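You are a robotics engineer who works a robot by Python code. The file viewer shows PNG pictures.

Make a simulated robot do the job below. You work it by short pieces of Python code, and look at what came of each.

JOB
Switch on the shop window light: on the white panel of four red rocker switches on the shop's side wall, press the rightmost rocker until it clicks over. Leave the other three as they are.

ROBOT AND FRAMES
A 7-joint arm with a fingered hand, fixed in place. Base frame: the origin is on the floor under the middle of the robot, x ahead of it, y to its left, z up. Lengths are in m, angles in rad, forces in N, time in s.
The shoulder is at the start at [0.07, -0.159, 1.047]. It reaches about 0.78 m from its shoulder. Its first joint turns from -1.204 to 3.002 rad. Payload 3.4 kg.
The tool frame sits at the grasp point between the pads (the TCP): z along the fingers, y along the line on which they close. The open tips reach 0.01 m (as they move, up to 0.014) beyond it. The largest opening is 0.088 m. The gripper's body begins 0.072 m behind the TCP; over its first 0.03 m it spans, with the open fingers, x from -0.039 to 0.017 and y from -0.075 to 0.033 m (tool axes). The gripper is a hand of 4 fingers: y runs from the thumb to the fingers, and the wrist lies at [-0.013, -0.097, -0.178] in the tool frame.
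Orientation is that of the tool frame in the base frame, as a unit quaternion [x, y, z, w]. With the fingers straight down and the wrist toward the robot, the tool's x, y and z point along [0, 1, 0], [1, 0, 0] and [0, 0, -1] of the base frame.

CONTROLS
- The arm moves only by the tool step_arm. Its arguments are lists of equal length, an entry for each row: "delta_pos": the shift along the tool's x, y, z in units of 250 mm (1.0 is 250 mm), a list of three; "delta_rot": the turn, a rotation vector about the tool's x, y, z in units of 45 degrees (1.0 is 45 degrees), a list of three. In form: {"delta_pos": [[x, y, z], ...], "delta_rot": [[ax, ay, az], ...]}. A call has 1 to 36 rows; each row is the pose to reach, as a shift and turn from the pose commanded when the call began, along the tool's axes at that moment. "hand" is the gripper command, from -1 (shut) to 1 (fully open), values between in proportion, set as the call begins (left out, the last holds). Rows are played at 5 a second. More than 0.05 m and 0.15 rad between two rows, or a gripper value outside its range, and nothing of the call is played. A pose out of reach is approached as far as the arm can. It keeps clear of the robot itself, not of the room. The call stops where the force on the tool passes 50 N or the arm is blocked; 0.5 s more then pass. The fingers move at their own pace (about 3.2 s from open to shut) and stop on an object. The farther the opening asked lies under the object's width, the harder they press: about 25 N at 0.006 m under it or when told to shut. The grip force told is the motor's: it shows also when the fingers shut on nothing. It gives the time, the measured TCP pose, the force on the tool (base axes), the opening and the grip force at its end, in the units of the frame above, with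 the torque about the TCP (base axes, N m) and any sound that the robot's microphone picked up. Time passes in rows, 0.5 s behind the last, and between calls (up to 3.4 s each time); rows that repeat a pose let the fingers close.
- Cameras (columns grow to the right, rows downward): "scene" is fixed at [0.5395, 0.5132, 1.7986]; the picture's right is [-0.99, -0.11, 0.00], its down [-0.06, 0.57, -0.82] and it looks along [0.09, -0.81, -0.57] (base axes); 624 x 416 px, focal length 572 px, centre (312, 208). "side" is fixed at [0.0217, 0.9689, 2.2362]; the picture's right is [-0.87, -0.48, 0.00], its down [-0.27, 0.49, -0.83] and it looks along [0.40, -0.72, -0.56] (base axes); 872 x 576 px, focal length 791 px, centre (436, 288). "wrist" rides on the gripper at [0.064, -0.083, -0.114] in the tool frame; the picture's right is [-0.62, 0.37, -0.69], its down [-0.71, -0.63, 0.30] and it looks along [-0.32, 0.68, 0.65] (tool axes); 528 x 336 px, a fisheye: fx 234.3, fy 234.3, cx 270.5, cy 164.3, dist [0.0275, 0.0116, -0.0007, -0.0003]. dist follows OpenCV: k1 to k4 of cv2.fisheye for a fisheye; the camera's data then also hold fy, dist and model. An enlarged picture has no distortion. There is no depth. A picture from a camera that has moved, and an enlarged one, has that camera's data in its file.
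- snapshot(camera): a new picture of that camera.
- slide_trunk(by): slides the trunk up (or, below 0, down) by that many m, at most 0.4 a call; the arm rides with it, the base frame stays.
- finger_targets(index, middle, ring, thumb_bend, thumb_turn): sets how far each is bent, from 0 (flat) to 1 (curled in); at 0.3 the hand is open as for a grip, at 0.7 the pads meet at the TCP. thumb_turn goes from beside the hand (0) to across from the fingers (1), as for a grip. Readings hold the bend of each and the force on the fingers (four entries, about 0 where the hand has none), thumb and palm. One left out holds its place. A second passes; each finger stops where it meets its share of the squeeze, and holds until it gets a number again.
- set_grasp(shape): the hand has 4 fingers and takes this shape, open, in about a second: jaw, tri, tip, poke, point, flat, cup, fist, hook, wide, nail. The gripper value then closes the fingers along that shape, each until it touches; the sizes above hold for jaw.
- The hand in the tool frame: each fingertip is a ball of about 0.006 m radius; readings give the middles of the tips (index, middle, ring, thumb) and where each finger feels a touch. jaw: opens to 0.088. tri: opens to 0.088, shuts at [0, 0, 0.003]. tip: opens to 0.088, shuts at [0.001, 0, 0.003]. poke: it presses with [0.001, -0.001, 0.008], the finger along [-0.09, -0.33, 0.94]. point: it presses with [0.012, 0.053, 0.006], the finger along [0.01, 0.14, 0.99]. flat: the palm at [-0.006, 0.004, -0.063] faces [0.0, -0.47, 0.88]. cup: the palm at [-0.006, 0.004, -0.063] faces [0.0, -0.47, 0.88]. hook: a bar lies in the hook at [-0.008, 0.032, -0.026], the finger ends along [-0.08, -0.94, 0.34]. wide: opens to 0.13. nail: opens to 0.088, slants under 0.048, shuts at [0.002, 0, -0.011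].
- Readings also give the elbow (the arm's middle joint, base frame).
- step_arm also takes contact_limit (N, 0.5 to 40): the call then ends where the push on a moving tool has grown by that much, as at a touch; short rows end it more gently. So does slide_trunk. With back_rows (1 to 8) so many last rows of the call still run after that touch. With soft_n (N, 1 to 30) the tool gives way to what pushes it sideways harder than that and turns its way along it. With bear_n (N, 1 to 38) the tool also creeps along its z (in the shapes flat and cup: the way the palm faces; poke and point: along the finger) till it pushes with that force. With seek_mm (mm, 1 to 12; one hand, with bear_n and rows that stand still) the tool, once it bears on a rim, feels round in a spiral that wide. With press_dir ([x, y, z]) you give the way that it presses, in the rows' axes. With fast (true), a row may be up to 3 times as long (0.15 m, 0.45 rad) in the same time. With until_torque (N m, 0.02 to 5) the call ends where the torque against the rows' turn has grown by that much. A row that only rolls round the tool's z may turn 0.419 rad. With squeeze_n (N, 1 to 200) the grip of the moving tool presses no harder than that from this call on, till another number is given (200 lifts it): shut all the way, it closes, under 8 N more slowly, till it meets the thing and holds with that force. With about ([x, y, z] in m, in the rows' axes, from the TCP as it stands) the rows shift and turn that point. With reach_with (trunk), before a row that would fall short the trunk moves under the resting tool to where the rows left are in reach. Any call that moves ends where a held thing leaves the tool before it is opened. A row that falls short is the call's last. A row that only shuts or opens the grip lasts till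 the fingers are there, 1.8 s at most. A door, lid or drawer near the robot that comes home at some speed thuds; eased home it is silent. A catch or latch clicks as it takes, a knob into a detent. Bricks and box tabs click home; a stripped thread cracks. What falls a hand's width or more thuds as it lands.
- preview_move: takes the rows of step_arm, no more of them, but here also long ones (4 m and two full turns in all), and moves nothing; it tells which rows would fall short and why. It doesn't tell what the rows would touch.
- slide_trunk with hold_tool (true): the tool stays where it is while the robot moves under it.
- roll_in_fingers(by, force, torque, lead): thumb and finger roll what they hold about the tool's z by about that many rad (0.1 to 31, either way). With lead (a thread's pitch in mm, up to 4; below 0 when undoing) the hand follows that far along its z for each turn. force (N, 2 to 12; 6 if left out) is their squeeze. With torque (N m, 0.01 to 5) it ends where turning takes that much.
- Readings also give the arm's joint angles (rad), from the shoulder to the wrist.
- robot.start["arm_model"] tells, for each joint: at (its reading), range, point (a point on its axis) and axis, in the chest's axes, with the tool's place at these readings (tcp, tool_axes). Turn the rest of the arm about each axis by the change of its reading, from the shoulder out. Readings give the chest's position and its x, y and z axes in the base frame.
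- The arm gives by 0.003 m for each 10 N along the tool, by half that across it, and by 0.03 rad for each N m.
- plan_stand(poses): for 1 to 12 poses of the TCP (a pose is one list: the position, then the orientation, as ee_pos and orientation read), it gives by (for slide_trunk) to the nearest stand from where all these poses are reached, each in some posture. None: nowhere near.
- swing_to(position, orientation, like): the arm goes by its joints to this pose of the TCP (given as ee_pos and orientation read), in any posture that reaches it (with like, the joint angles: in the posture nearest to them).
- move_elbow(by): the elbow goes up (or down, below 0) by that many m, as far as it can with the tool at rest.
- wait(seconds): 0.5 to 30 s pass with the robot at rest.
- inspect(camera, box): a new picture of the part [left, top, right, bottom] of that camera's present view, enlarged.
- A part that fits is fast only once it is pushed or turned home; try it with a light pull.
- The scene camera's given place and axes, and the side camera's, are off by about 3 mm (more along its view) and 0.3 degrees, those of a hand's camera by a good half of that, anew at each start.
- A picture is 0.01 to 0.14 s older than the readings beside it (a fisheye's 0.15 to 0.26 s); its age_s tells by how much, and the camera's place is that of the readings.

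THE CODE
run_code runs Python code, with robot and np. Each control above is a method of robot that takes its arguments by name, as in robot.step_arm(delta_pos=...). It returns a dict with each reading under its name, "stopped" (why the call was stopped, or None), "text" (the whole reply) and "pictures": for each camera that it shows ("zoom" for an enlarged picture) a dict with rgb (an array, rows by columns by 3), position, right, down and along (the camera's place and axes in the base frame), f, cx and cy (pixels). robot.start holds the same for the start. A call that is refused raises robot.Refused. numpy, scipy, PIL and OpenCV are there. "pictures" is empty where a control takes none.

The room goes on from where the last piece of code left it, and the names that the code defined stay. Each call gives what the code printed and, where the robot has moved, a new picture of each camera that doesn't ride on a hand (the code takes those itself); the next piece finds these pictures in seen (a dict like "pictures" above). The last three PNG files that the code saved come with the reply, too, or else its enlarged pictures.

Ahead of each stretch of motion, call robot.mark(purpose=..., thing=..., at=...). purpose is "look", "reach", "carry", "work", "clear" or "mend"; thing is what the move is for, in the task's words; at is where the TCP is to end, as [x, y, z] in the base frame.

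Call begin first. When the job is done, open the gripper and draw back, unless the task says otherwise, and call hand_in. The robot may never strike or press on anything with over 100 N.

Request:
begin()

```text
The code runs in /workdir/runs/start0.
time: 0.0
ee_pos: [0.3857, -0.0953, 1.3915]
orientation: [0.708, 0.707, 0.0, 0.001]
wrist_force: [-0.2, -0.1, 0.5]
wrist_torque: [0.01, 0.02, -0.03]
finger_gap: 0.0877
grasp_force: 0.0
shape: jaw
bend: [0.3, 0.3, 0.3, 0.3, 0.97]
finger forces: [0.0, 0.1, 0.0, 0.1, 0.0, 0.1]
fingertips: [[0.0055, 0.0488, 0.0023], [-0.0088, 0.0504, 0.0026], [-0.0235, 0.0504, -0.0002], [0.0, -0.0501, 0.0013]]
joint angles: [2.901, 0.115, 0.93, 0.506, -0.791, -1.93, 0.309]
elbow: [0.1551, -0.1663, 1.317]
trunk travel left (down, up): [-0.669, 0.171]
chest position: [0.0002, -0.0012, 1.0454]
chest axes: [[1.0, 0.0, -0.0001], [0.0, 1.0, 0.0008], [0.0001, -0.0008, 1.0]]
at 0 s; pictures: scene, side
```

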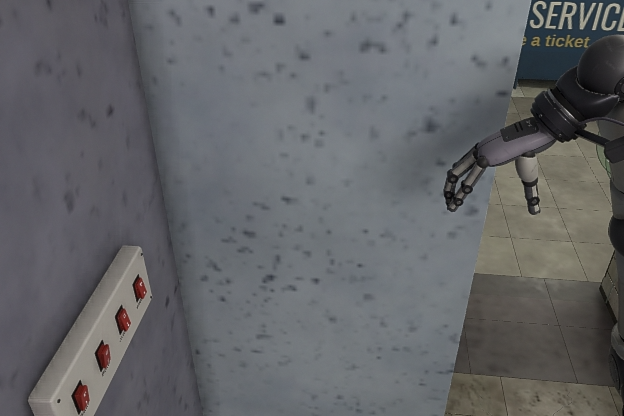

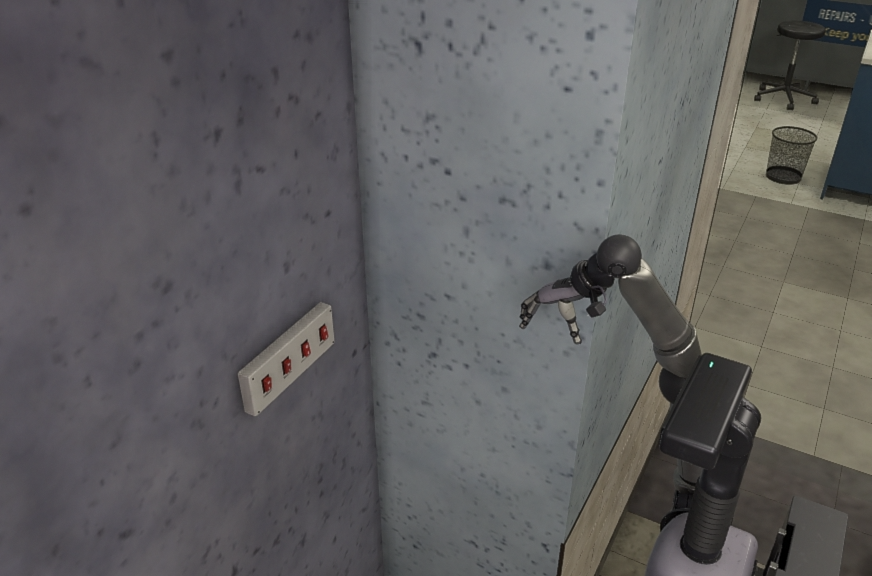

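```python
from PIL import Image
print(robot.start.keys())
print(robot.start['arm_model'])
for k,p in robot.start['pictures'].items():
    print(k,{a:b for a,b in p.items() if a!='rgb'})
z1=robot.inspect(camera='scene',box=[10,230,190,416])
z2=robot.inspect(camera='side',box=[220,290,360,430])
z3=robot.inspect(camera='scene',box=[95,250,185,340])
for n,z in (('z1',z1),('z2',z2),('z3',z3)):
    p=z['pictures']['zoom']; print(p['rgb'].shape,{a:b for a,b in p.items() if a!='rgb'})
    Image.fromarray(p['rgb']).save(n+'.png')
```

```text
dict_keys(['stopped', 'text', 'time', 'ee_pos', 'orientation', 'wrist_force', 'wrist_torque', 'finger_gap', 'grasp_force', 'shape', 'bend', 'finger forces', 'fingertips', 'joint angles', 'elbow', 'trunk travel left (down, up)', 'chest position', 'chest axes', 'pictures', 'arm_model'])
{'at': [2.90056, 0.11484, 0.93009, 0.50545, -0.79081, -1.93016, 0.30962], 'range': [[-1.15192, 2.96706], [-0.40143, 2.56563], [-2.56563, 2.56563], [0.03491, 2.51327], [-2.86234, 2.86234], [-2.00713, 2.00713], [-3.00197, 3.00197]], 'point': [[0.0699, -0.0913, 0.0004], [0.0699, -0.158, 0.0004], [0.0897, -0.1675, 0.0814], [0.1534, -0.1671, 0.2687], [0.1883, -0.1618, 0.3599], [0.2875, -0.105, 0.5225], [0.3207, -0.105, 0.4787]], 'axis': [[0.0, -1.0, 0.0008], [0.9711, -0.0002, -0.2386], [0.2371, -0.1138, 0.9648], [-0.7621, 0.5941, 0.2573], [0.4991, 0.286, 0.818], [0.2429, -0.9523, 0.1847], [0.6032, -0.0009, -0.7976]], 'slides': [False, False, False, False, False, False, False], 'tcp': [0.3847, -0.0925, 0.3449], 'tool_axes': [[0.0002, 1.0, -0.0009], [1.0, -0.0002, 0.0017], [0.0017, -0.0009, -1.0]]}
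scene {'position': array([0.5395, 0.5132, 1.7986]), 'right': array([-0.9943, -0.1068,  0.    ]), 'down': array([-0.0612,  0.5697, -0.8195]), 'along': array([ 0.0875, -0.8149, -0.573 ]), 'f': 571.5, 'cx': 312.0, 'cy': 208.0, 'age_s': 0.027}
wrist {'position': array([ 0.3015, -0.0302,  1.505 ]), 'right': array([ 0.3673, -0.62  ,  0.6933]), 'down': array([-0.63  , -0.7142, -0.3048]), 'along': array([ 0.6841, -0.3248, -0.653 ]), 'f': 234.3, 'cx': 270.5, 'cy': 164.3, 'fy': 234.3, 'dist': array([ 0.0275,  0.0116, -0.0007, -0.0003]), 'model': 'fisheye', 'age_s': 0.2}
side {'position': array([0.0217, 0.9689, 2.2362]), 'right': array([-0.8747, -0.4846,  0.    ]), 'down': array([-0.2733,  0.4934, -0.8257]), 'along': array([ 0.4001, -0.7223, -0.5641]), 'f': 791.3, 'cx': 436.0, 'cy': 288.0, 'age_s': 0.018}
(416, 624, 3) {'position': array([0.5395, 0.5132, 1.7986]), 'right': array([-0.9943, -0.1068,  0.    ]), 'down': array([-0.0612,  0.5697, -0.8195]), 'along': array([ 0.0875, -0.8149, -0.573 ]), 'f': 1278.1, 'cx': 697.8, 'cy': -49.2, 'age_s': 0.027}
(576, 872, 3) {'position': array([0.0217, 0.9689, 2.2362]), 'right': array([-0.8747, -0.4846,  0.    ]), 'down': array([-0.2733,  0.4934, -0.8257]), 'along': array([ 0.4001, -0.7223, -0.5641]), 'f': 3255.5, 'cx': 1036.7, 'cy': -8.2, 'age_s': 0.018}
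(416, 624, 3) {'position': array([0.5395, 0.5132, 1.7986]), 'right': array([-0.9943, -0.1068,  0.    ]), 'down': array([-0.0612,  0.5697, -0.8195]), 'along': array([ 0.0875, -0.8149, -0.573 ]), 'f': 2641.5, 'cx': 1107.0, 'cy': -194.1, 'age_s': 0.027}
at 0 s; pictures: z1.png, z2.png, z3.png
```

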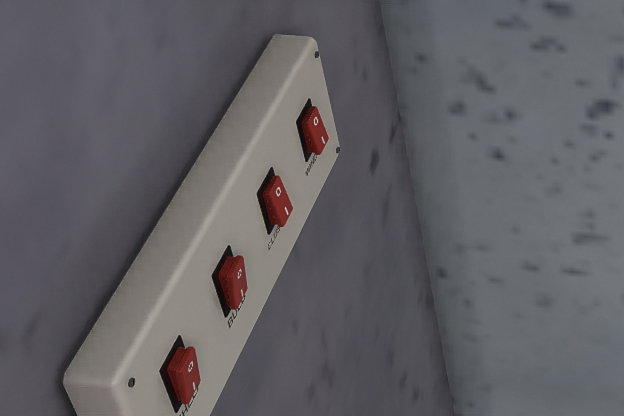

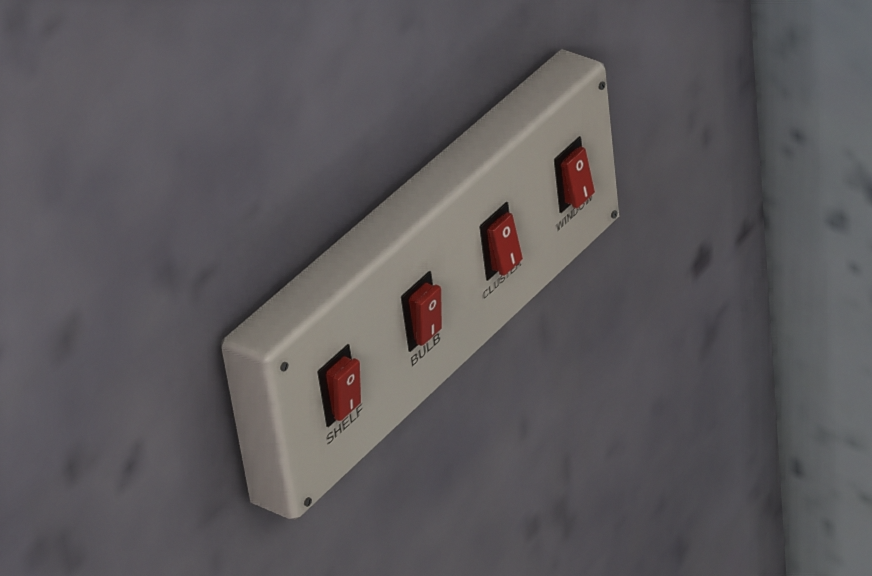

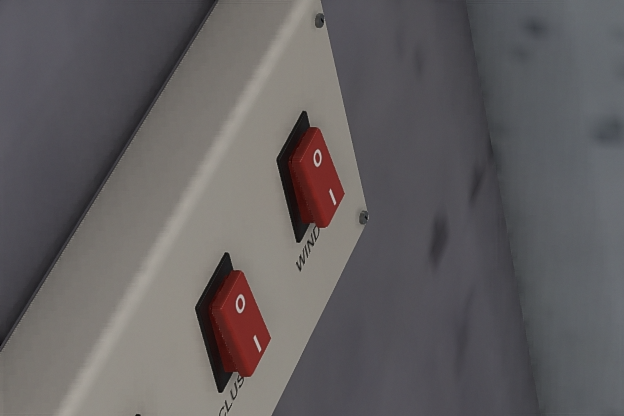

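```python
z4=robot.inspect(camera='side',box=[296,310,350,356])
z5=robot.inspect(camera='scene',box=[115,264,167,310])
w=robot.snapshot(camera='wrist')
for n,z in (('z4',z4),('z5',z5)):
    p=z['pictures']['zoom']; print(p['rgb'].shape,{a:b for a,b in p.items() if a!='rgb'})
    Image.fromarray(p['rgb']).save(n+'.png')
Image.fromarray(w['pictures']['wrist']['rgb']).save('w.png')
def ray(p,u,v):
    d=p['along']+p['right']*(u-p['cx'])/p['f']+p['down']*(v-p['cy'])/p.get('fy',p['f'])
    return np.array(p['position']),d/np.linalg.norm(d)
def tri(*rs):
    A=np.zeros((3,3));b=np.zeros(3)
    for o,d in rs:
        M=np.eye(3)-np.outer(d,d);A+=M;b+=M@o
    x=np.linalg.solve(A,b)
    return x,[np.linalg.norm(np.cross(x-o,d)) for o,d in rs]
P1,P2,P3=[z['pictures']['zoom'] for z in (z1,z2,z3)]
np.set_printoptions(precision=4,suppress=True)
for n,a,b in [('screwTR',(P3,320,20),(P2,601.5,86)),('screwBR',(P3,363.5,217.5),(P2,614,214.5)),('screwTL',(P1,131,382),(P2,284,366.5)),
  ('O4',(P3,317.5,157.5),(P2,579.5,165.5)),('I4',(P3,332.5,197.5),(P2,585,191.5)),
  ('O3',(P3,240.5,303),(P2,506.5,231.5)),('I3',(P3,257,343),(P2,513,258.5)),
  ('O2',(P1,240,274),(P2,432.5,305)),('O1',(P1,191,367),(P2,351,379.5))]:
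    print(n,tri(ray(*a),ray(*b)))
```

```text
(576, 872, 3) {'position': array([0.0217, 0.9689, 2.2362]), 'right': array([-0.8747, -0.4846,  0.    ]), 'down': array([-0.2733,  0.4934, -0.8257]), 'along': array([ 0.4001, -0.7223, -0.5641]), 'f': 9908.1, 'cx': 1851.0, 'cy': -275.5, 'age_s': 0.018}
(416, 624, 3) {'position': array([0.5395, 0.5132, 1.7986]), 'right': array([-0.9943, -0.1068,  0.    ]), 'down': array([-0.0612,  0.5697, -0.8195]), 'along': array([ 0.0875, -0.8149, -0.573 ]), 'f': 5168.1, 'cx': 1858.4, 'cy': -506.4, 'age_s': 0.027}
screwTR (array([ 0.8329, -0.057 ,  1.3012]), [np.float64(0.0020419279909675556), np.float64(0.002041927990967547)])
screwBR (array([ 0.8361, -0.062 ,  1.2165]), [np.float64(0.002112094628066066), np.float64(0.0021120946280663157)])
screwTL (array([0.8517, 0.1619, 1.2773]), [np.float64(0.001755528488544013), np.float64(0.0017555284885441857)])
O4 (array([ 0.83  , -0.0309,  1.2708]), [np.float64(0.002129643950622619), np.float64(0.002129643950622602)])
I4 (array([ 0.8284, -0.0313,  1.2549]), [np.float64(0.0020032145927611294), np.float64(0.0020032145927609503)])
O3 (array([0.8332, 0.024 , 1.2666]), [np.float64(0.0021521821027785538), np.float64(0.0021521821027785455)])
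I3 (array([0.8328, 0.022 , 1.2488]), [np.float64(0.0021880133251397206), np.float64(0.002188013325139437)])
O2 (array([0.8347, 0.0797, 1.2607]), [np.float64(0.0020826397707024245), np.float64(0.002082639770702603)])
O1 (array([0.8391, 0.1348, 1.2545]), [np.float64(0.001795045647855008), np.float64(0.001795045647854875)])
at 0 s; pictures: z4.png, z5.png, w.png
```

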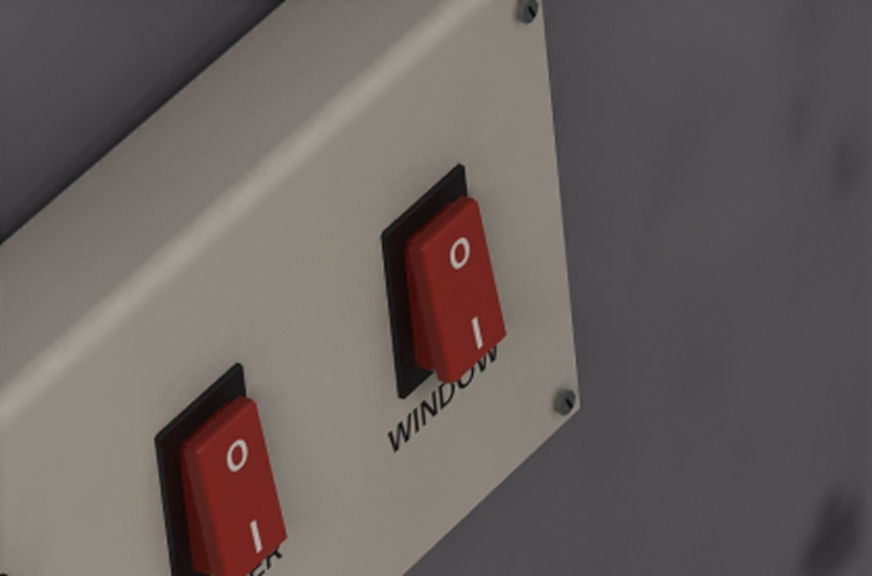

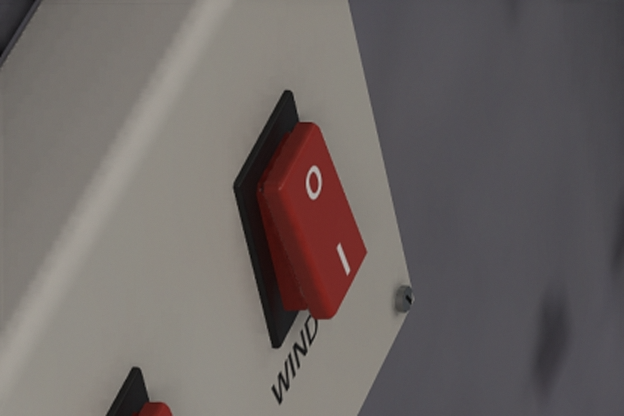

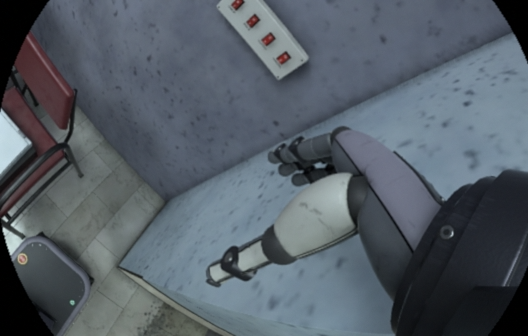

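```python
z6=robot.inspect(camera='wrist',box=[205,0,325,88])
z7=robot.inspect(camera='wrist',box=[250,25,320,85])
for n,z in (('z6',z6),('z7',z7)):
    p=z['pictures']['zoom']; print(p['rgb'].shape,{a:b for a,b in p.items() if a!='rgb'})
    Image.fromarray(p['rgb']).resize((1056,672),Image.LANCZOS).save(n+'.png')
```

```text
(528, 528, 3) {'position': array([ 0.3015, -0.0302,  1.505 ]), 'right': array([ 0.3673, -0.62  ,  0.6933]), 'down': array([-0.63  , -0.7142, -0.3048]), 'along': array([ 0.6841, -0.3248, -0.653 ]), 'f': 853.1, 'cx': 289.2, 'cy': 770.1, 'age_s': 0.2}
(528, 528, 3) {'position': array([ 0.3015, -0.0302,  1.505 ]), 'right': array([ 0.3673, -0.62  ,  0.6933]), 'down': array([-0.63  , -0.7142, -0.3048]), 'along': array([ 0.6841, -0.3248, -0.653 ]), 'f': 1559.1, 'cx': 152.9, 'cy': 1065.8, 'age_s': 0.2}
at 0 s; pictures: z6.png, z7.png
```

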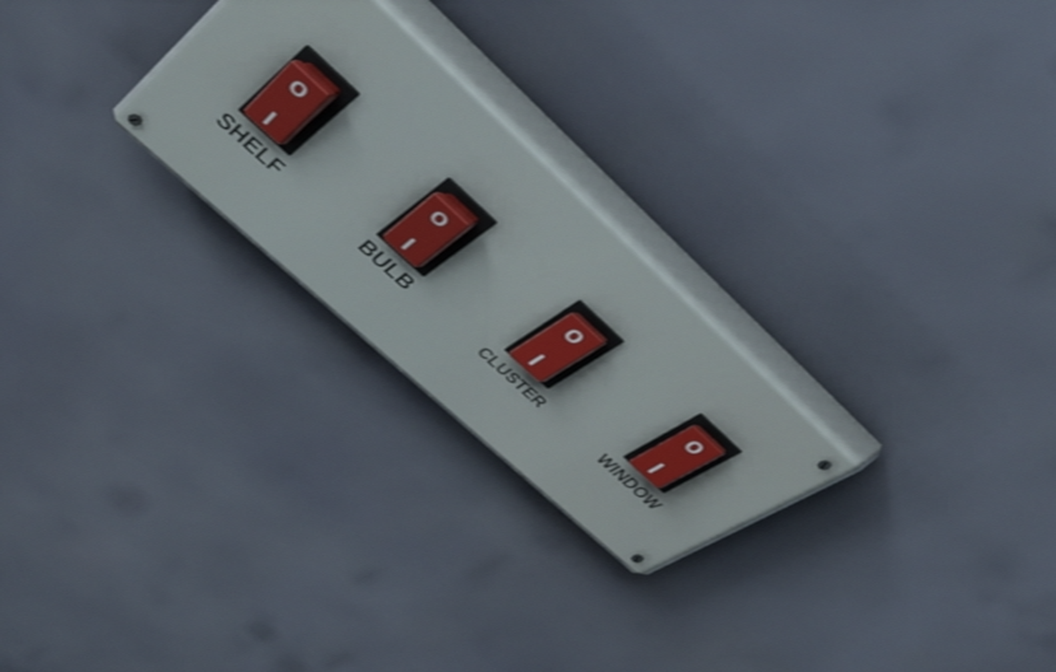

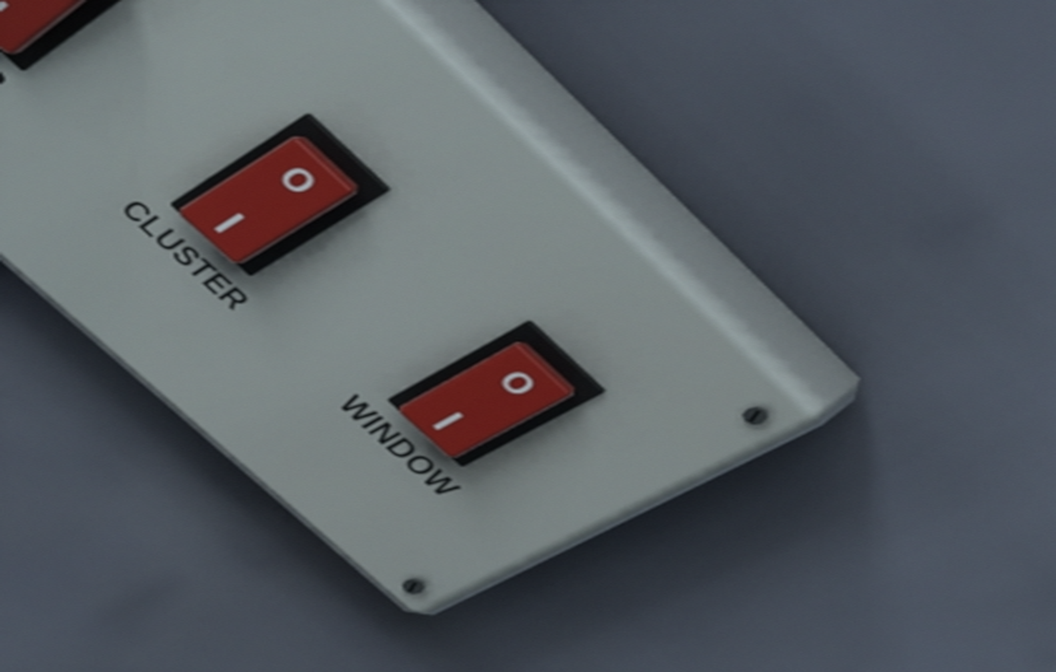

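```python
P4,P5,P6,P7=[z['pictures']['zoom'] for z in (z4,z5,z6,z7)]
def W(P,u,v): return (P,u/2,v*528/672)
obs={
'screwTR':[(P3,320,20),(P2,601.5,86),W(P7,755,415)],
'screwBR':[(P3,363.5,217.5),(P2,614,214.5),W(P7,413,586)],
'screwBL':[(P2,307.5,502),W(P6,134,120)],
'O4':[(P5,314,182),(P4,460,253),W(P7,517,383)],
'I4':[(P5,343.5,259.5),(P4,478,333),W(P7,448,421)],
'O3':[(P3,240.5,303),(P4,237,455),W(P7,297.5,180)],
'I3':[(P3,257,343),(P4,256.5,536),W(P7,229,223)],
'O2':[(P1,240,274),(P2,432.5,305),W(P6,439,219)],
'I2':[(P2,433,329),W(P6,408,244)],
'O1':[(P1,191,367),(P2,351,379.5),W(P6,298.5,89)],
'I1':[(P2,352.5,404),W(P6,269.5,118.5)],
}
pts={}
for n,o in obs.items():
    x,r=tri(*[ray(*a) for a in o]);pts[n]=x
    print(n,x,np.array(r), [tri(ray(*a),ray(*o[-1]))[0] for a in o[:-1]])
```

```text
screwTR [ 0.8403 -0.0685  1.2917] [0.002  0.0029 0.0012] [array([ 0.8389, -0.0693,  1.2931]), array([ 0.8427, -0.0687,  1.29  ])]
screwBR [ 0.8403 -0.0686  1.2111] [0.0017 0.0029 0.0017] [array([ 0.8389, -0.0692,  1.2129]), array([ 0.8428, -0.0689,  1.2093])]
screwBL [0.8441 0.1717 1.2077] [0.0018 0.0018] [array([0.8441, 0.1717, 1.2077])]
O4 [ 0.8345 -0.038   1.2649] [0.0018 0.0028 0.0013] [array([ 0.8333, -0.0387,  1.2664]), array([ 0.8367, -0.038 ,  1.2633])]
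I4 [ 0.8326 -0.038   1.2493] [0.0016 0.0028 0.0016] [array([ 0.8315, -0.0387,  1.2509]), array([ 0.8347, -0.038 ,  1.2479])]
O3 [0.8353 0.0212 1.2643] [0.0018 0.0028 0.0013] [array([0.8341, 0.0204, 1.2659]), array([0.8371, 0.0215, 1.263 ])]
I3 [0.8334 0.0212 1.2488] [0.0017 0.0028 0.0014] [array([0.8324, 0.0204, 1.2504]), array([0.8352, 0.0215, 1.2474])]
O2 [0.8339 0.0806 1.2627] [0.0017 0.0026 0.0013] [array([0.8329, 0.0798, 1.2643]), array([0.8355, 0.0811, 1.2616])]
I2 [0.8373 0.0811 1.2462] [0.0017 0.0017] [array([0.8373, 0.0811, 1.2462])]
O1 [0.8345 0.1402 1.2623] [0.0016 0.0025 0.0013] [array([0.8337, 0.1393, 1.2639]), array([0.8356, 0.1408, 1.2614])]
I1 [0.8373 0.1406 1.2459] [0.0018 0.0018] [array([0.8373, 0.1406, 1.2459])]
at 0 s; pictures: none, as the robot has not moved
```

```python
from scipy.spatial.transform import Rotation as R, Slerp
S=robot.start['pictures']['scene'];D=robot.start['pictures']['side']
def hit(r,ax,val):
    o,d=r;return o+d*(val-o[ax])/d[ax]
print('panel back corner',tri(ray(P1,275,35),ray(P2,562,49),ray(*W(P7,860,378))))
for a in [(S,130,0),(S,204,410),(D,350,10),(D,381,560)]: print('corner',hit(ray(*a),0,0.865))
yw=hit(ray(S,204,410),0,0.865)[1]
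for a in [(S,528,10),(S,447,410),(D,634,10),(D,572,510)]: print('edge',hit(ray(*a),1,yw))
# rocker face corners
for n,o in {'TL':[(P5,277,188),(P4,421,246),W(P7,519,343)],'TR':[(P5,316,125),(P4,475,200),W(P7,571,392)],'BR':[(P5,367,253),(P4,507,335),W(P7,452,458)],'BL':[(P5,331,317),(P4,452,383),W(P7,400,410)]}.items():
    print(n,tri(*[ray(*a) for a in o]))
def Rp(deg,yaw=0):
    # tool z is deg below horizontal
    a=np.radians(deg)
    M=np.array([[0,1,0],[np.sin(a),0,np.cos(a)],[np.cos(a),0,-np.sin(a)]]).T
    return R.from_euler('z',yaw,degrees=True)*R.from_matrix(M)
tgt=np.array([0.8326,-0.038,1.247])
for nm,tip in (('point',np.array([0.012,0.053,0.006])),('poke',np.array([0.001,-0.001,0.008]))):
  for deg in (0,10,20,25,30):
    r=Rp(deg)
    poses=[list(tgt+[dx,0,0]-r.apply(tip))+list(r.as_quat()) for dx in (-0.06,0,0.012)]
    print(nm,deg,robot.plan_stand(poses=poses)['text'])
```

```text
panel back corner (array([ 0.8671, -0.0735,  1.3015]), [np.float64(0.0015065008650256852), np.float64(0.0025752361154592163), np.float64(0.0013762446493238907)])
corner [ 0.865  -0.2412  1.5889]
corner [ 0.865  -0.2479  0.6921]
corner [ 0.865  -0.2336  1.8453]
corner [ 0.865  -0.2239  0.2876]
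edge [ 0.3464 -0.2479  1.5896]
edge [ 0.3381 -0.2479  0.7708]
edge [ 0.3534 -0.2479  1.9083]
edge [ 0.3374 -0.2479  0.7849]
TL (array([ 0.8366, -0.0306,  1.2703]), [np.float64(0.0016070808648882301), np.float64(0.0026447008696038983), np.float64(0.0013526474993511438)])
TR (array([ 0.836 , -0.0451,  1.2703]), [np.float64(0.001635694717982566), np.float64(0.0028071866685406414), np.float64(0.0016506479971118706)])
BR (array([ 0.8327, -0.0456,  1.2437]), [np.float64(0.0016144006469111076), np.float64(0.002823727716900874), np.float64(0.0017084986811659035)])
BL (array([ 0.8331, -0.0308,  1.2439]), [np.float64(0.00177971813580608), np.float64(0.0028822397717027885), np.float64(0.0014888419843935375)])
point 0 by: None
point 10 by: None
point 20 by: None
point 25 by: None
point 30 by: None
poke 0 by: None
poke 10 by: None
poke 20 by: None
poke 25 by: None
poke 30 by: None
at 0 s; pictures: scene, side
```

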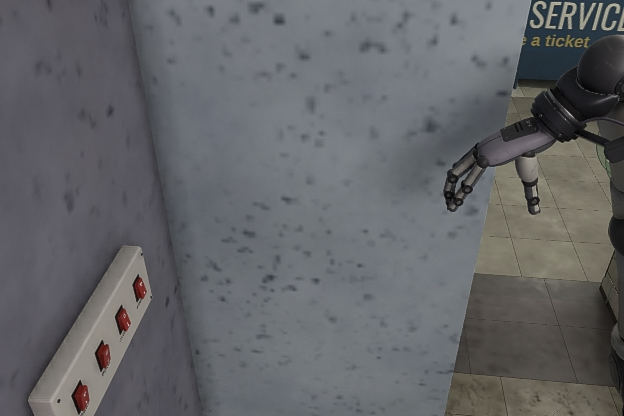

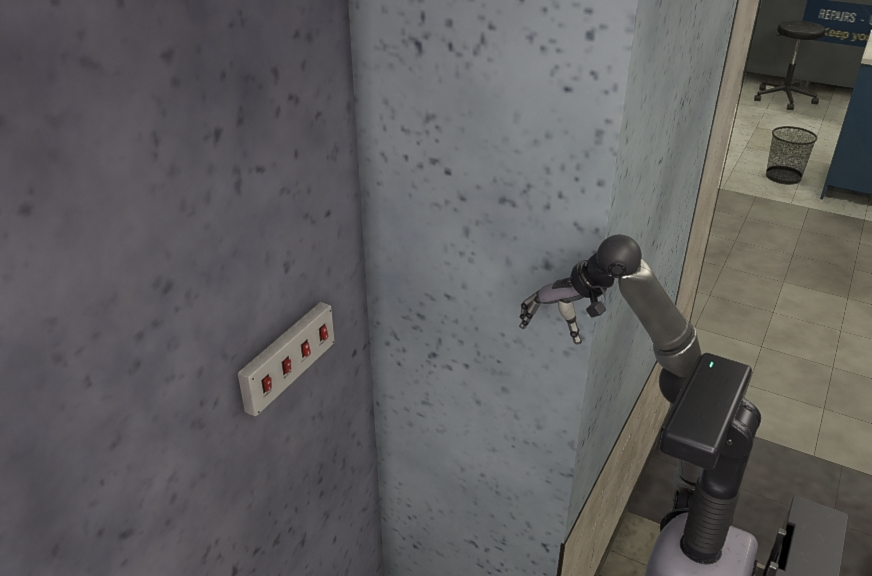

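```python
from scipy.optimize import least_squares, minimize
am=robot.start['arm_model']
q0=np.array(am['at']);rng=np.array(am['range']);PT=np.array(am['point']);AX=np.array(am['axis']);AX/=np.linalg.norm(AX,axis=1)[:,None]
T0=np.array(am['tcp']);R0=np.array(am['tool_axes']).T
def fk(q,chest=np.array([0.0002,-0.0012,1.0454])):
    Rm=np.eye(3);t=np.zeros(3);js=[]
    for i in range(7):
        js.append(Rm@PT[i]+t+chest)
        Ri=R.from_rotvec(AX[i]*(q[i]-q0[i])).as_matrix()
        t=t+Rm@(PT[i]-Ri@PT[i]);Rm=Rm@Ri
    return Rm@T0+t+chest,Rm@R0,np.array(js)
for q4 in (0.035,0.15,0.25,0.35,0.5,0.7,0.9):
    q=q0.copy();q[3]=q4;_,_,js=fk(q);print(q4,np.linalg.norm(js[5]-js[1]))
print('wrist in tool',R0.T@(PT[5]-T0),'axis7',R0.T@AX[6])
tipP=np.array([0.012,0.053,0.006])
for deg,yaw in ((20,0),(25,5),(30,5),(35,5),(39,3)):
    r=Rp(deg,yaw)
    out=[]
    for dx in (-0.06,-0.03,-0.015,0,0.006,0.012):
        p=tgt+[dx,0,0]-r.apply(tipP)
        wr=p+r.apply(R0.T@(PT[5]-T0))
        out.append((dx,round(float(np.linalg.norm(wr-[0.07,-0.159,1.217])),3),robot.plan_stand(poses=[list(p)+list(r.as_quat())])['text']))
    print(deg,yaw,out)
```

```text
0.035 0.5728943853028895
0.15 0.5746561858017384
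0.25 0.574645007370217
0.35 0.5731982015574204
0.5 0.5683450940637611
0.7 0.5569133960443688
0.9 0.5399202231834912
wrist in tool [-0.0127 -0.0969 -0.1778] axis7 [-0.0001  0.6018  0.7986]
20 0 [(-0.06, 0.491, 'by: 0.1'), (-0.03, 0.52, 'by: 0.1'), (-0.015, 0.535, 'by: 0.1'), (0, 0.549, 'by: None'), (0.006, 0.555, 'by: None'), (0.012, 0.561, 'by: None')]
25 5 [(-0.06, 0.483, 'by: 0.1'), (-0.03, 0.512, 'by: 0.1'), (-0.015, 0.527, 'by: 0.1'), (0, 0.542, 'by: 0.1'), (0.006, 0.548, 'by: None'), (0.012, 0.554, 'by: None')]
30 5 [(-0.06, 0.478, 'by: 0.1'), (-0.03, 0.507, 'by: 0.1'), (-0.015, 0.522, 'by: 0.1'), (0, 0.537, 'by: 0.1'), (0.006, 0.543, 'by: None'), (0.012, 0.549, 'by: None')]
35 5 [(-0.06, 0.475, 'by: 0.1'), (-0.03, 0.505, 'by: 0.1'), (-0.015, 0.52, 'by: 0.1'), (0, 0.535, 'by: 0.1'), (0.006, 0.541, 'by: None'), (0.012, 0.547, 'by: None')]
39 3 [(-0.06, 0.475, 'by: 0.1'), (-0.03, 0.505, 'by: 0.1'), (-0.015, 0.52, 'by: 0.1'), (0, 0.535, 'by: 0.1'), (0.006, 0.54, 'by: None'), (0.012, 0.546, 'by: None')]
at 0 s; pictures: scene, side
```

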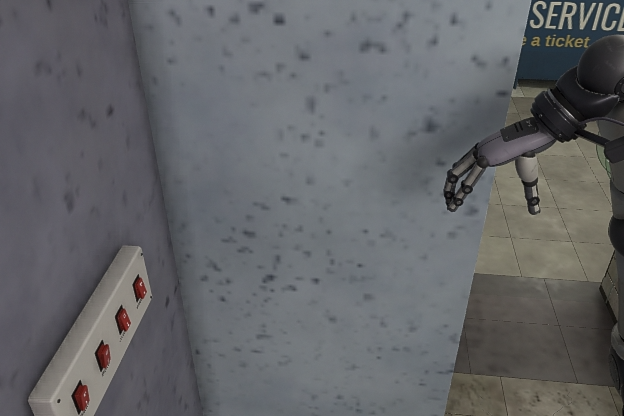

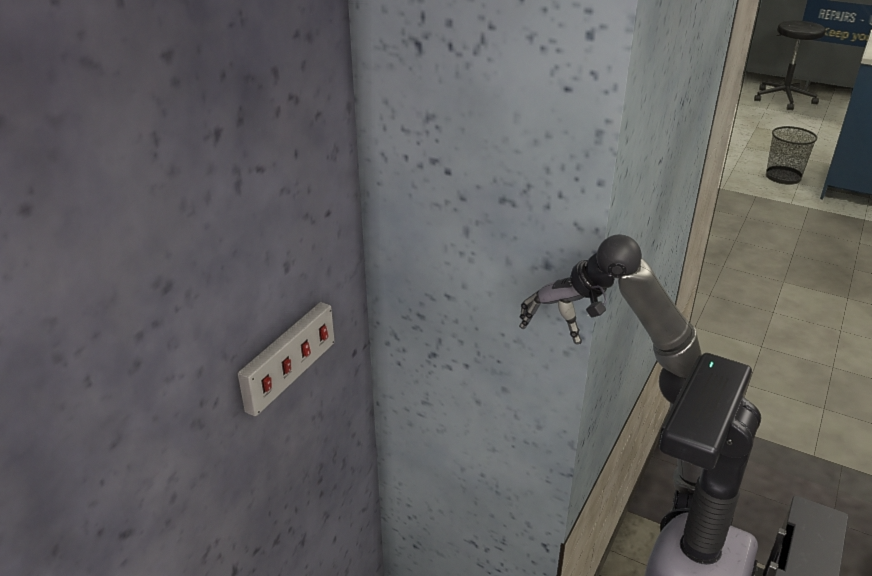

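```python
chest0=np.array([0.0002,-0.0012,1.0454])
def ik(p,r,chest,q3,qi):
    def f(q):
        t,M,_=fk(q,chest)
        return np.r_[(t-p)*10,R.from_matrix(M@r.as_matrix().T).as_rotvec(),0.3*(q[2]-q3)]
    s=least_squares(f,np.clip(qi,rng[:,0]+1e-3,rng[:,1]-1e-3),bounds=(rng[:,0],rng[:,1]))
    return s.x,s.cost
def clear(js,t):
    ch=[js[1],js[3],js[5],t];m=9
    for a,b in zip(ch[:-1],ch[1:]):
        for s in np.linspace(0,1,15):
            p=a+(b-a)*s
            m=min(m,np.hypot(max(0,0.335-p[0]),max(0,p[1]+0.235)))
    return m
up=0.12;chest=chest0+[0,0,up]
r=Rp(23,2)
pre=tgt+[-0.03,0,0]-r.apply(tipP)
print(pre,r.as_quat())
for q3 in (-0.6,-0.3,0,0.3,0.6,0.93,1.3,2.0,2.5):
    q,c=ik(pre,r,chest,q3,np.array([1.8,-0.1,q3,0.9,-q3,-0.3,0.0]))
    t,M,js=fk(q,chest)
    path=[fk(q0+(q-q0)*s,chest) for s in np.linspace(0,1,21)]
    print(q3,q,round(c,6),'elbow',js[3],'clear',round(min(clear(j,t) for t,M,j in path),3),'maxx',round(max((t+M@tipP)[0] for t,M,j in path),3))
p0=np.array(robot.start['ee_pos']);r0=R.from_quat(robot.start['orientation'])
def rows(pa,ra,ps,rs):
    return dict(delta_pos=[list(ra.inv().apply(p-pa)/0.25) for p in ps],delta_rot=[list((ra.inv()*x).as_rotvec()/(np.pi/4)) for x in rs])
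sl=Slerp([0,1],R.concatenate([r0,r]))
ss=np.linspace(0,1,16)[1:]
ps=[p0+(pre-[0,0,up]-p0)*s for s in ss]+[pre-[0,0,up]+[d,0,0] for d in (0.03,0.04,0.05,0.06)]
pv=robot.preview_move(**rows(p0,r0,ps,[sl(s) for s in ss]+[r]*4));print(pv)
```

```text
[ 0.7768 -0.0509  1.2006] [0.5793 0.5998 0.397  0.3834]
-0.6 [ 2.1472 -0.4014 -0.3349  1.1237  0.3053  0.7139  0.2329] 0.003431 elbow [ 0.3036 -0.0585  1.2856] clear 0.134 maxx 0.812
-0.3 [ 2.1585 -0.3941 -0.3     1.1293  0.3361  0.7141  0.1751] 0.0 elbow [ 0.3027 -0.0596  1.2882] clear 0.134 maxx 0.81
0 [ 2.1881 -0.2076  0.      1.1293  0.2313  0.7651 -0.083 ] 0.0 elbow [ 0.3097 -0.1015  1.301 ] clear 0.125 maxx 0.806
0.3 [ 2.1587 -0.0134  0.3     1.1294  0.111   0.7974 -0.3469] 0.0 elbow [ 0.3178 -0.1469  1.2982] clear 0.09 maxx 0.804
0.6 [ 2.0759  0.1582  0.6     1.1295 -0.0106  0.8067 -0.6011] 0.0 elbow [ 0.3254 -0.1873  1.2801] clear 0.049 maxx 0.803
0.93 [ 1.9385  0.2981  0.93    1.1296 -0.1337  0.7933 -0.8596] 0.0 elbow [ 0.3319 -0.2194  1.2485] clear 0.016 maxx 0.803
1.3 [ 1.9973  0.2493  0.9499  1.0842 -2.8623 -0.7322  1.964 ] 0.026323 elbow [ 0.3289 -0.2056  1.2653] clear 0.03 maxx 0.813
2.0 [ 1.4409  0.392   2.0603  1.0737 -2.8623 -0.4778  0.8739] 0.039303 elbow [ 0.3377 -0.2427  1.1445] clear 0.0 maxx 0.813
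2.5 [ 1.1773  0.238   2.5656  1.0854 -2.8623 -0.3578  0.3489] 0.030571 elbow [ 0.3337 -0.21    1.0824] clear 0.025 maxx 0.805
{'stopped': None, 'text': 'would fall short: row 14, 15 (row 14: joint 5 at its end (1 is at the shoulder); short by 0.031 m and 0.07 rad; another posture of the arm reaches the last pose; with reach_with the robot looks for a place from which the rows are in reach)\nfingertips at the last pose, as now bent (base frame): [[0.857, -0.043, 1.125], [0.859, -0.057, 1.125], [0.856, -0.071, 1.126], [0.817, -0.049, 1.034]]', 'would fall short': 'row 14, 15 (row 14: joint 5 at its end (1 is at the shoulder); short by 0.031 m and 0.07 rad; another posture of the arm reaches the last pose; with reach_with the robot looks for a place from which the rows are in reach)', 'fingertips at the last pose, as now bent (base frame)': [[0.857, -0.043, 1.125], [0.859, -0.057, 1.125], [0.856, -0.071, 1.126], [0.817, -0.049, 1.034]], 'pictures': {}}
at 0 s; pictures: scene, side
```

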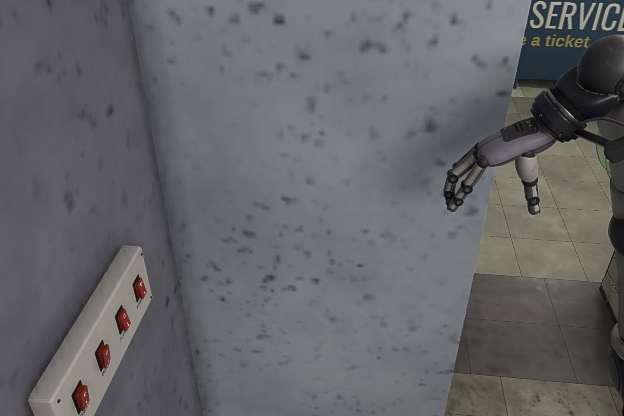

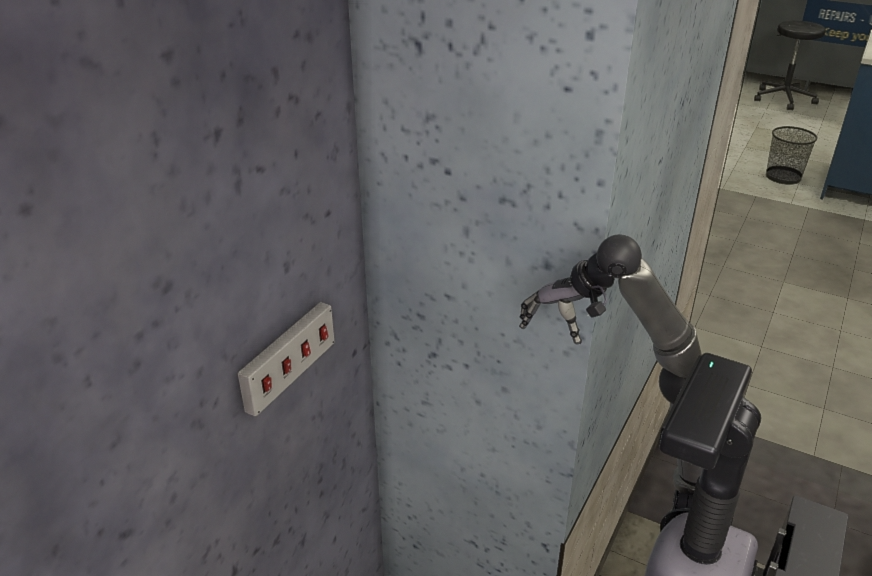

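```python
pre=tgt+[-0.035,0,0]-r.apply(tipP)
q,c=ik(pre,r,chest,0.0,np.array([2.18,-0.2,0,1.13,0.23,0.76,-0.08]))
path=[fk(q0+(q-q0)*s,chest) for s in np.linspace(0,1,21)]
a,b=path[0][0],path[-1][0];u=(b-a)/np.linalg.norm(b-a)
dev=max(np.linalg.norm(np.cross(t-a,u)) for t,_,_ in path);print('dev',dev,q)
assert dev<0.19
robot.mark(purpose='reach',thing='rightmost red rocker switch (shop window light)',at=[float(x) for x in pre])
print(robot.set_grasp(shape='point')['text'])
print(robot.slide_trunk(by=up)['text'])
o=robot.swing_to(position=[float(x) for x in pre],orientation=[float(x) for x in r.as_quat()],like=[float(x) for x in q]);print(o['text'])
w=robot.snapshot(camera='wrist');Image.fromarray(w['pictures']['wrist']['rgb']).resize((1056,672),Image.LANCZOS).save('w.png')
```

```text
dev 0.12002289578135943 [ 2.2083 -0.2124  0.      1.1668  0.2314  0.782  -0.0745]
time: 1.6
ee_pos: [0.3856, -0.0955, 1.3912]
orientation: [0.708, 0.707, 0.001, 0.0]
wrist_force: [-0.6, -1.7, -0.4]
wrist_torque: [0.01, 0.06, 0.01]
finger_gap: 0.0
grasp_force: 0.0
shape: point
bend: [0.27, 0.98, 0.97, 1.0, 0.59]
finger forces: [0.0, 0.0, 0.1, 0.1, 0.1, 0.0]
fingertips: [[0.0112, 0.0541, 0.0], [-0.0078, -0.0067, -0.0461], [-0.0209, -0.0077, -0.0489], [0.0173, 0.028, -0.0228]]
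joint angles: [2.902, 0.119, 0.93, 0.513, -0.791, -1.927, 0.312]
elbow: [0.1531, -0.1702, 1.3125]
trunk travel left (down, up): [-0.669, 0.171]
chest position: [0.0002, -0.0012, 1.0454]
chest axes: [[1.0, 0.0, -0.0001], [0.0, 1.0, 0.0008], [0.0001, -0.0008, 1.0]]
time: 3.7
ee_pos: [0.3852, -0.0953, 1.5099]
orientation: [0.708, 0.707, 0.001, 0.0]
wrist_force: [0.8, -0.3, 0.2]
wrist_torque: [-0.01, -0.03, 0.01]
finger_gap: 0.0
grasp_force: 0.1
shape: point
bend: [0.29, 1.0, 1.0, 0.99, 0.87]
finger forces: [0.1, 0.0, 0.1, 0.1, 0.1, 0.0]
fingertips: [[0.0113, 0.0529, 0.0005], [-0.009, -0.0058, -0.0482], [-0.0211, -0.0083, -0.0533], [0.0152, 0.0262, -0.0221]]
joint angles: [2.904, 0.115, 0.916, 0.508, -0.778, -1.927, 0.309]
elbow: [0.1543, -0.1676, 1.436]
trunk travel left (down, up): [-0.789, 0.051]
chest position: [0.0005, -0.0005, 1.1658]
chest axes: [[1.0, 0.0, -0.0004], [0.0, 1.0, 0.0006], [0.0004, -0.0006, 1.0]]
time: 8.0
ee_pos: [0.7722, -0.0507, 1.2005]
orientation: [0.58, 0.601, 0.395, 0.382]
wrist_force: [0.2, 0.0, 0.4]
wrist_torque: [0.03, 0.01, 0.04]
finger_gap: 0.0
grasp_force: 0.0
shape: point
bend: [0.29, 1.0, 1.0, 0.99, 0.87]
finger forces: [0.0, 0.0, 0.0, 0.1, 0.1, 0.0]
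fingertips: [[0.0113, 0.0529, 0.0005], [-0.009, -0.0058, -0.0482], [-0.0211, -0.0083, -0.0533], [0.0152, 0.0262, -0.0221]]
joint angles: [2.213, -0.201, 0.019, 1.173, 0.223, 0.782, -0.091]
elbow: [0.3031, -0.1036, 1.3064]
trunk travel left (down, up): [-0.789, 0.051]
chest position: [0.0019, -0.0008, 1.1671]
chest axes: [[1.0, 0.0, -0.001], [0.0, 1.0, 0.0005], [0.001, -0.0005, 1.0]]
at 8 s; pictures: scene, side, w.png
```

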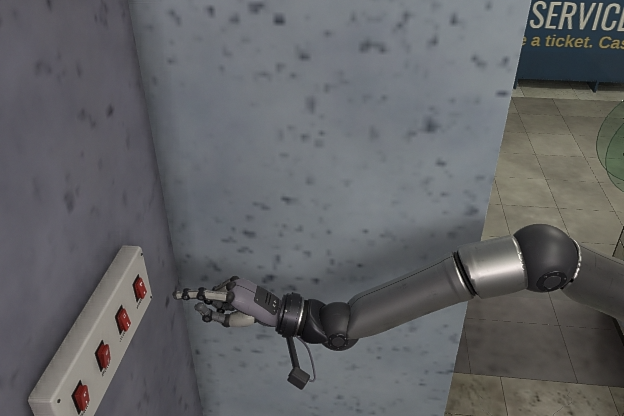

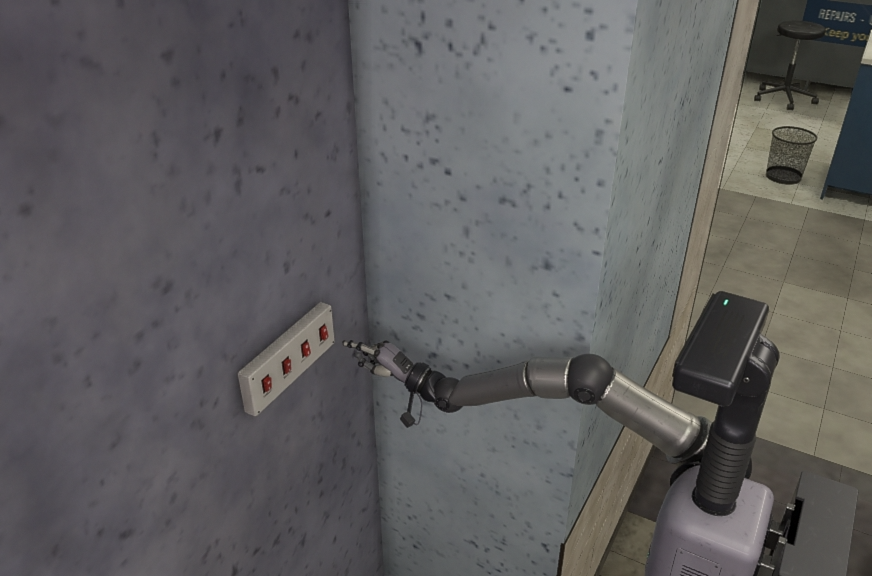

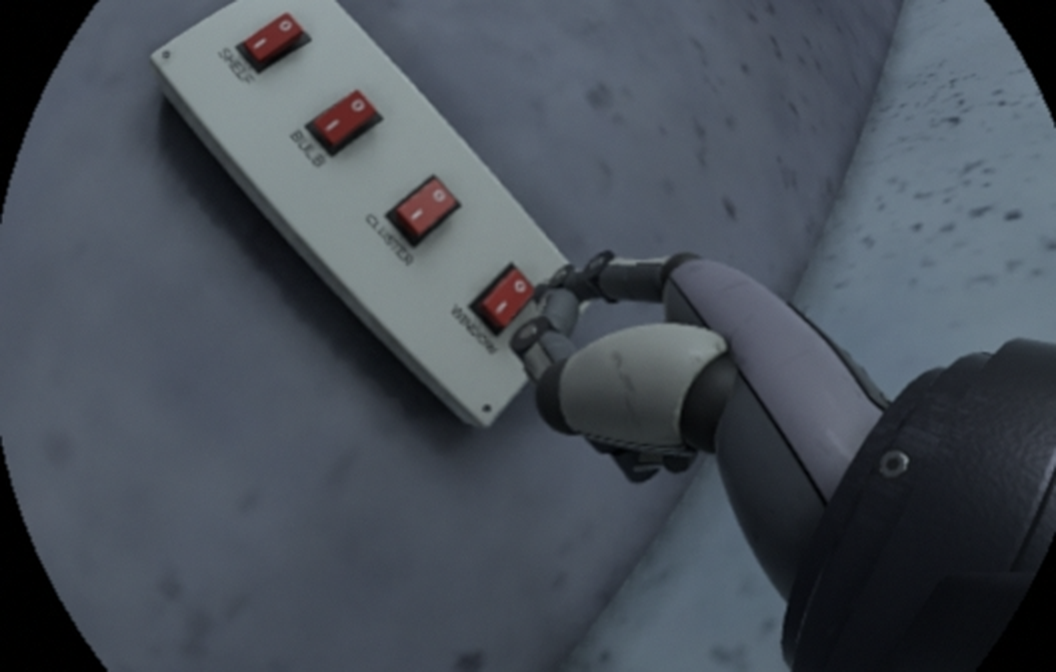

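```python
z8=robot.inspect(camera='wrist',box=[220,110,300,190])
z9=robot.inspect(camera='scene',box=[120,262,210,322])
z10=robot.inspect(camera='side',box=[305,315,380,365])
P8,P9,P10=[z['pictures']['zoom'] for z in (z8,z9,z10)]
def proj(p,x):
    d=x-p['position'];return np.array([p['cx']+p['f']*d@p['right']/(d@p['along']),p['cy']+p['f']*d@p['down']/(d@p['along'])])
rc=R.from_quat(o['orientation']);pc=np.array(o['ee_pos'])
ball=pc+rc.apply(o['fingertips'][0]);print('ball',ball)
from PIL import ImageDraw
for n,p,k in (('z8',P8,2),('z9',P9,2),('z10',P10,1)):
    im=Image.fromarray(p['rgb']);im=im.resize((im.width*k,im.height*k),Image.LANCZOS);d=ImageDraw.Draw(im)
    for x,c in ((pts['I4'],'lime'),(pts['O4'],'lime'),(ball,'yellow')):
        u,v=proj(p,x)*k;print(n,u,v);d.ellipse([u-2,v-2,u+2,v+2],fill=c)
    rad=0.006*p['f']*k/((ball-p['position'])@p['along']);d.ellipse([u-rad,v-rad,u+rad,v+rad],outline='yellow')
    im.save(n+'.png')
```

```text
ball [ 0.7932 -0.0386  1.2489]
z8 485.8017734467928 549.4431217272864
z8 605.2605694424217 412.88416789762783
z8 751.6943690148566 494.891343853111
z9 327.98470130745227 437.23148178272436
z9 282.4467176411754 320.37405857778117
z9 715.6078952474127 465.84122802452725
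z10 258.4569158621564 235.48640947483023
z10 242.57084612939116 162.31412699422793
z10 445.678670197055 302.7614455034601
at 8 s; pictures: z8.png, z9.png, z10.png
```

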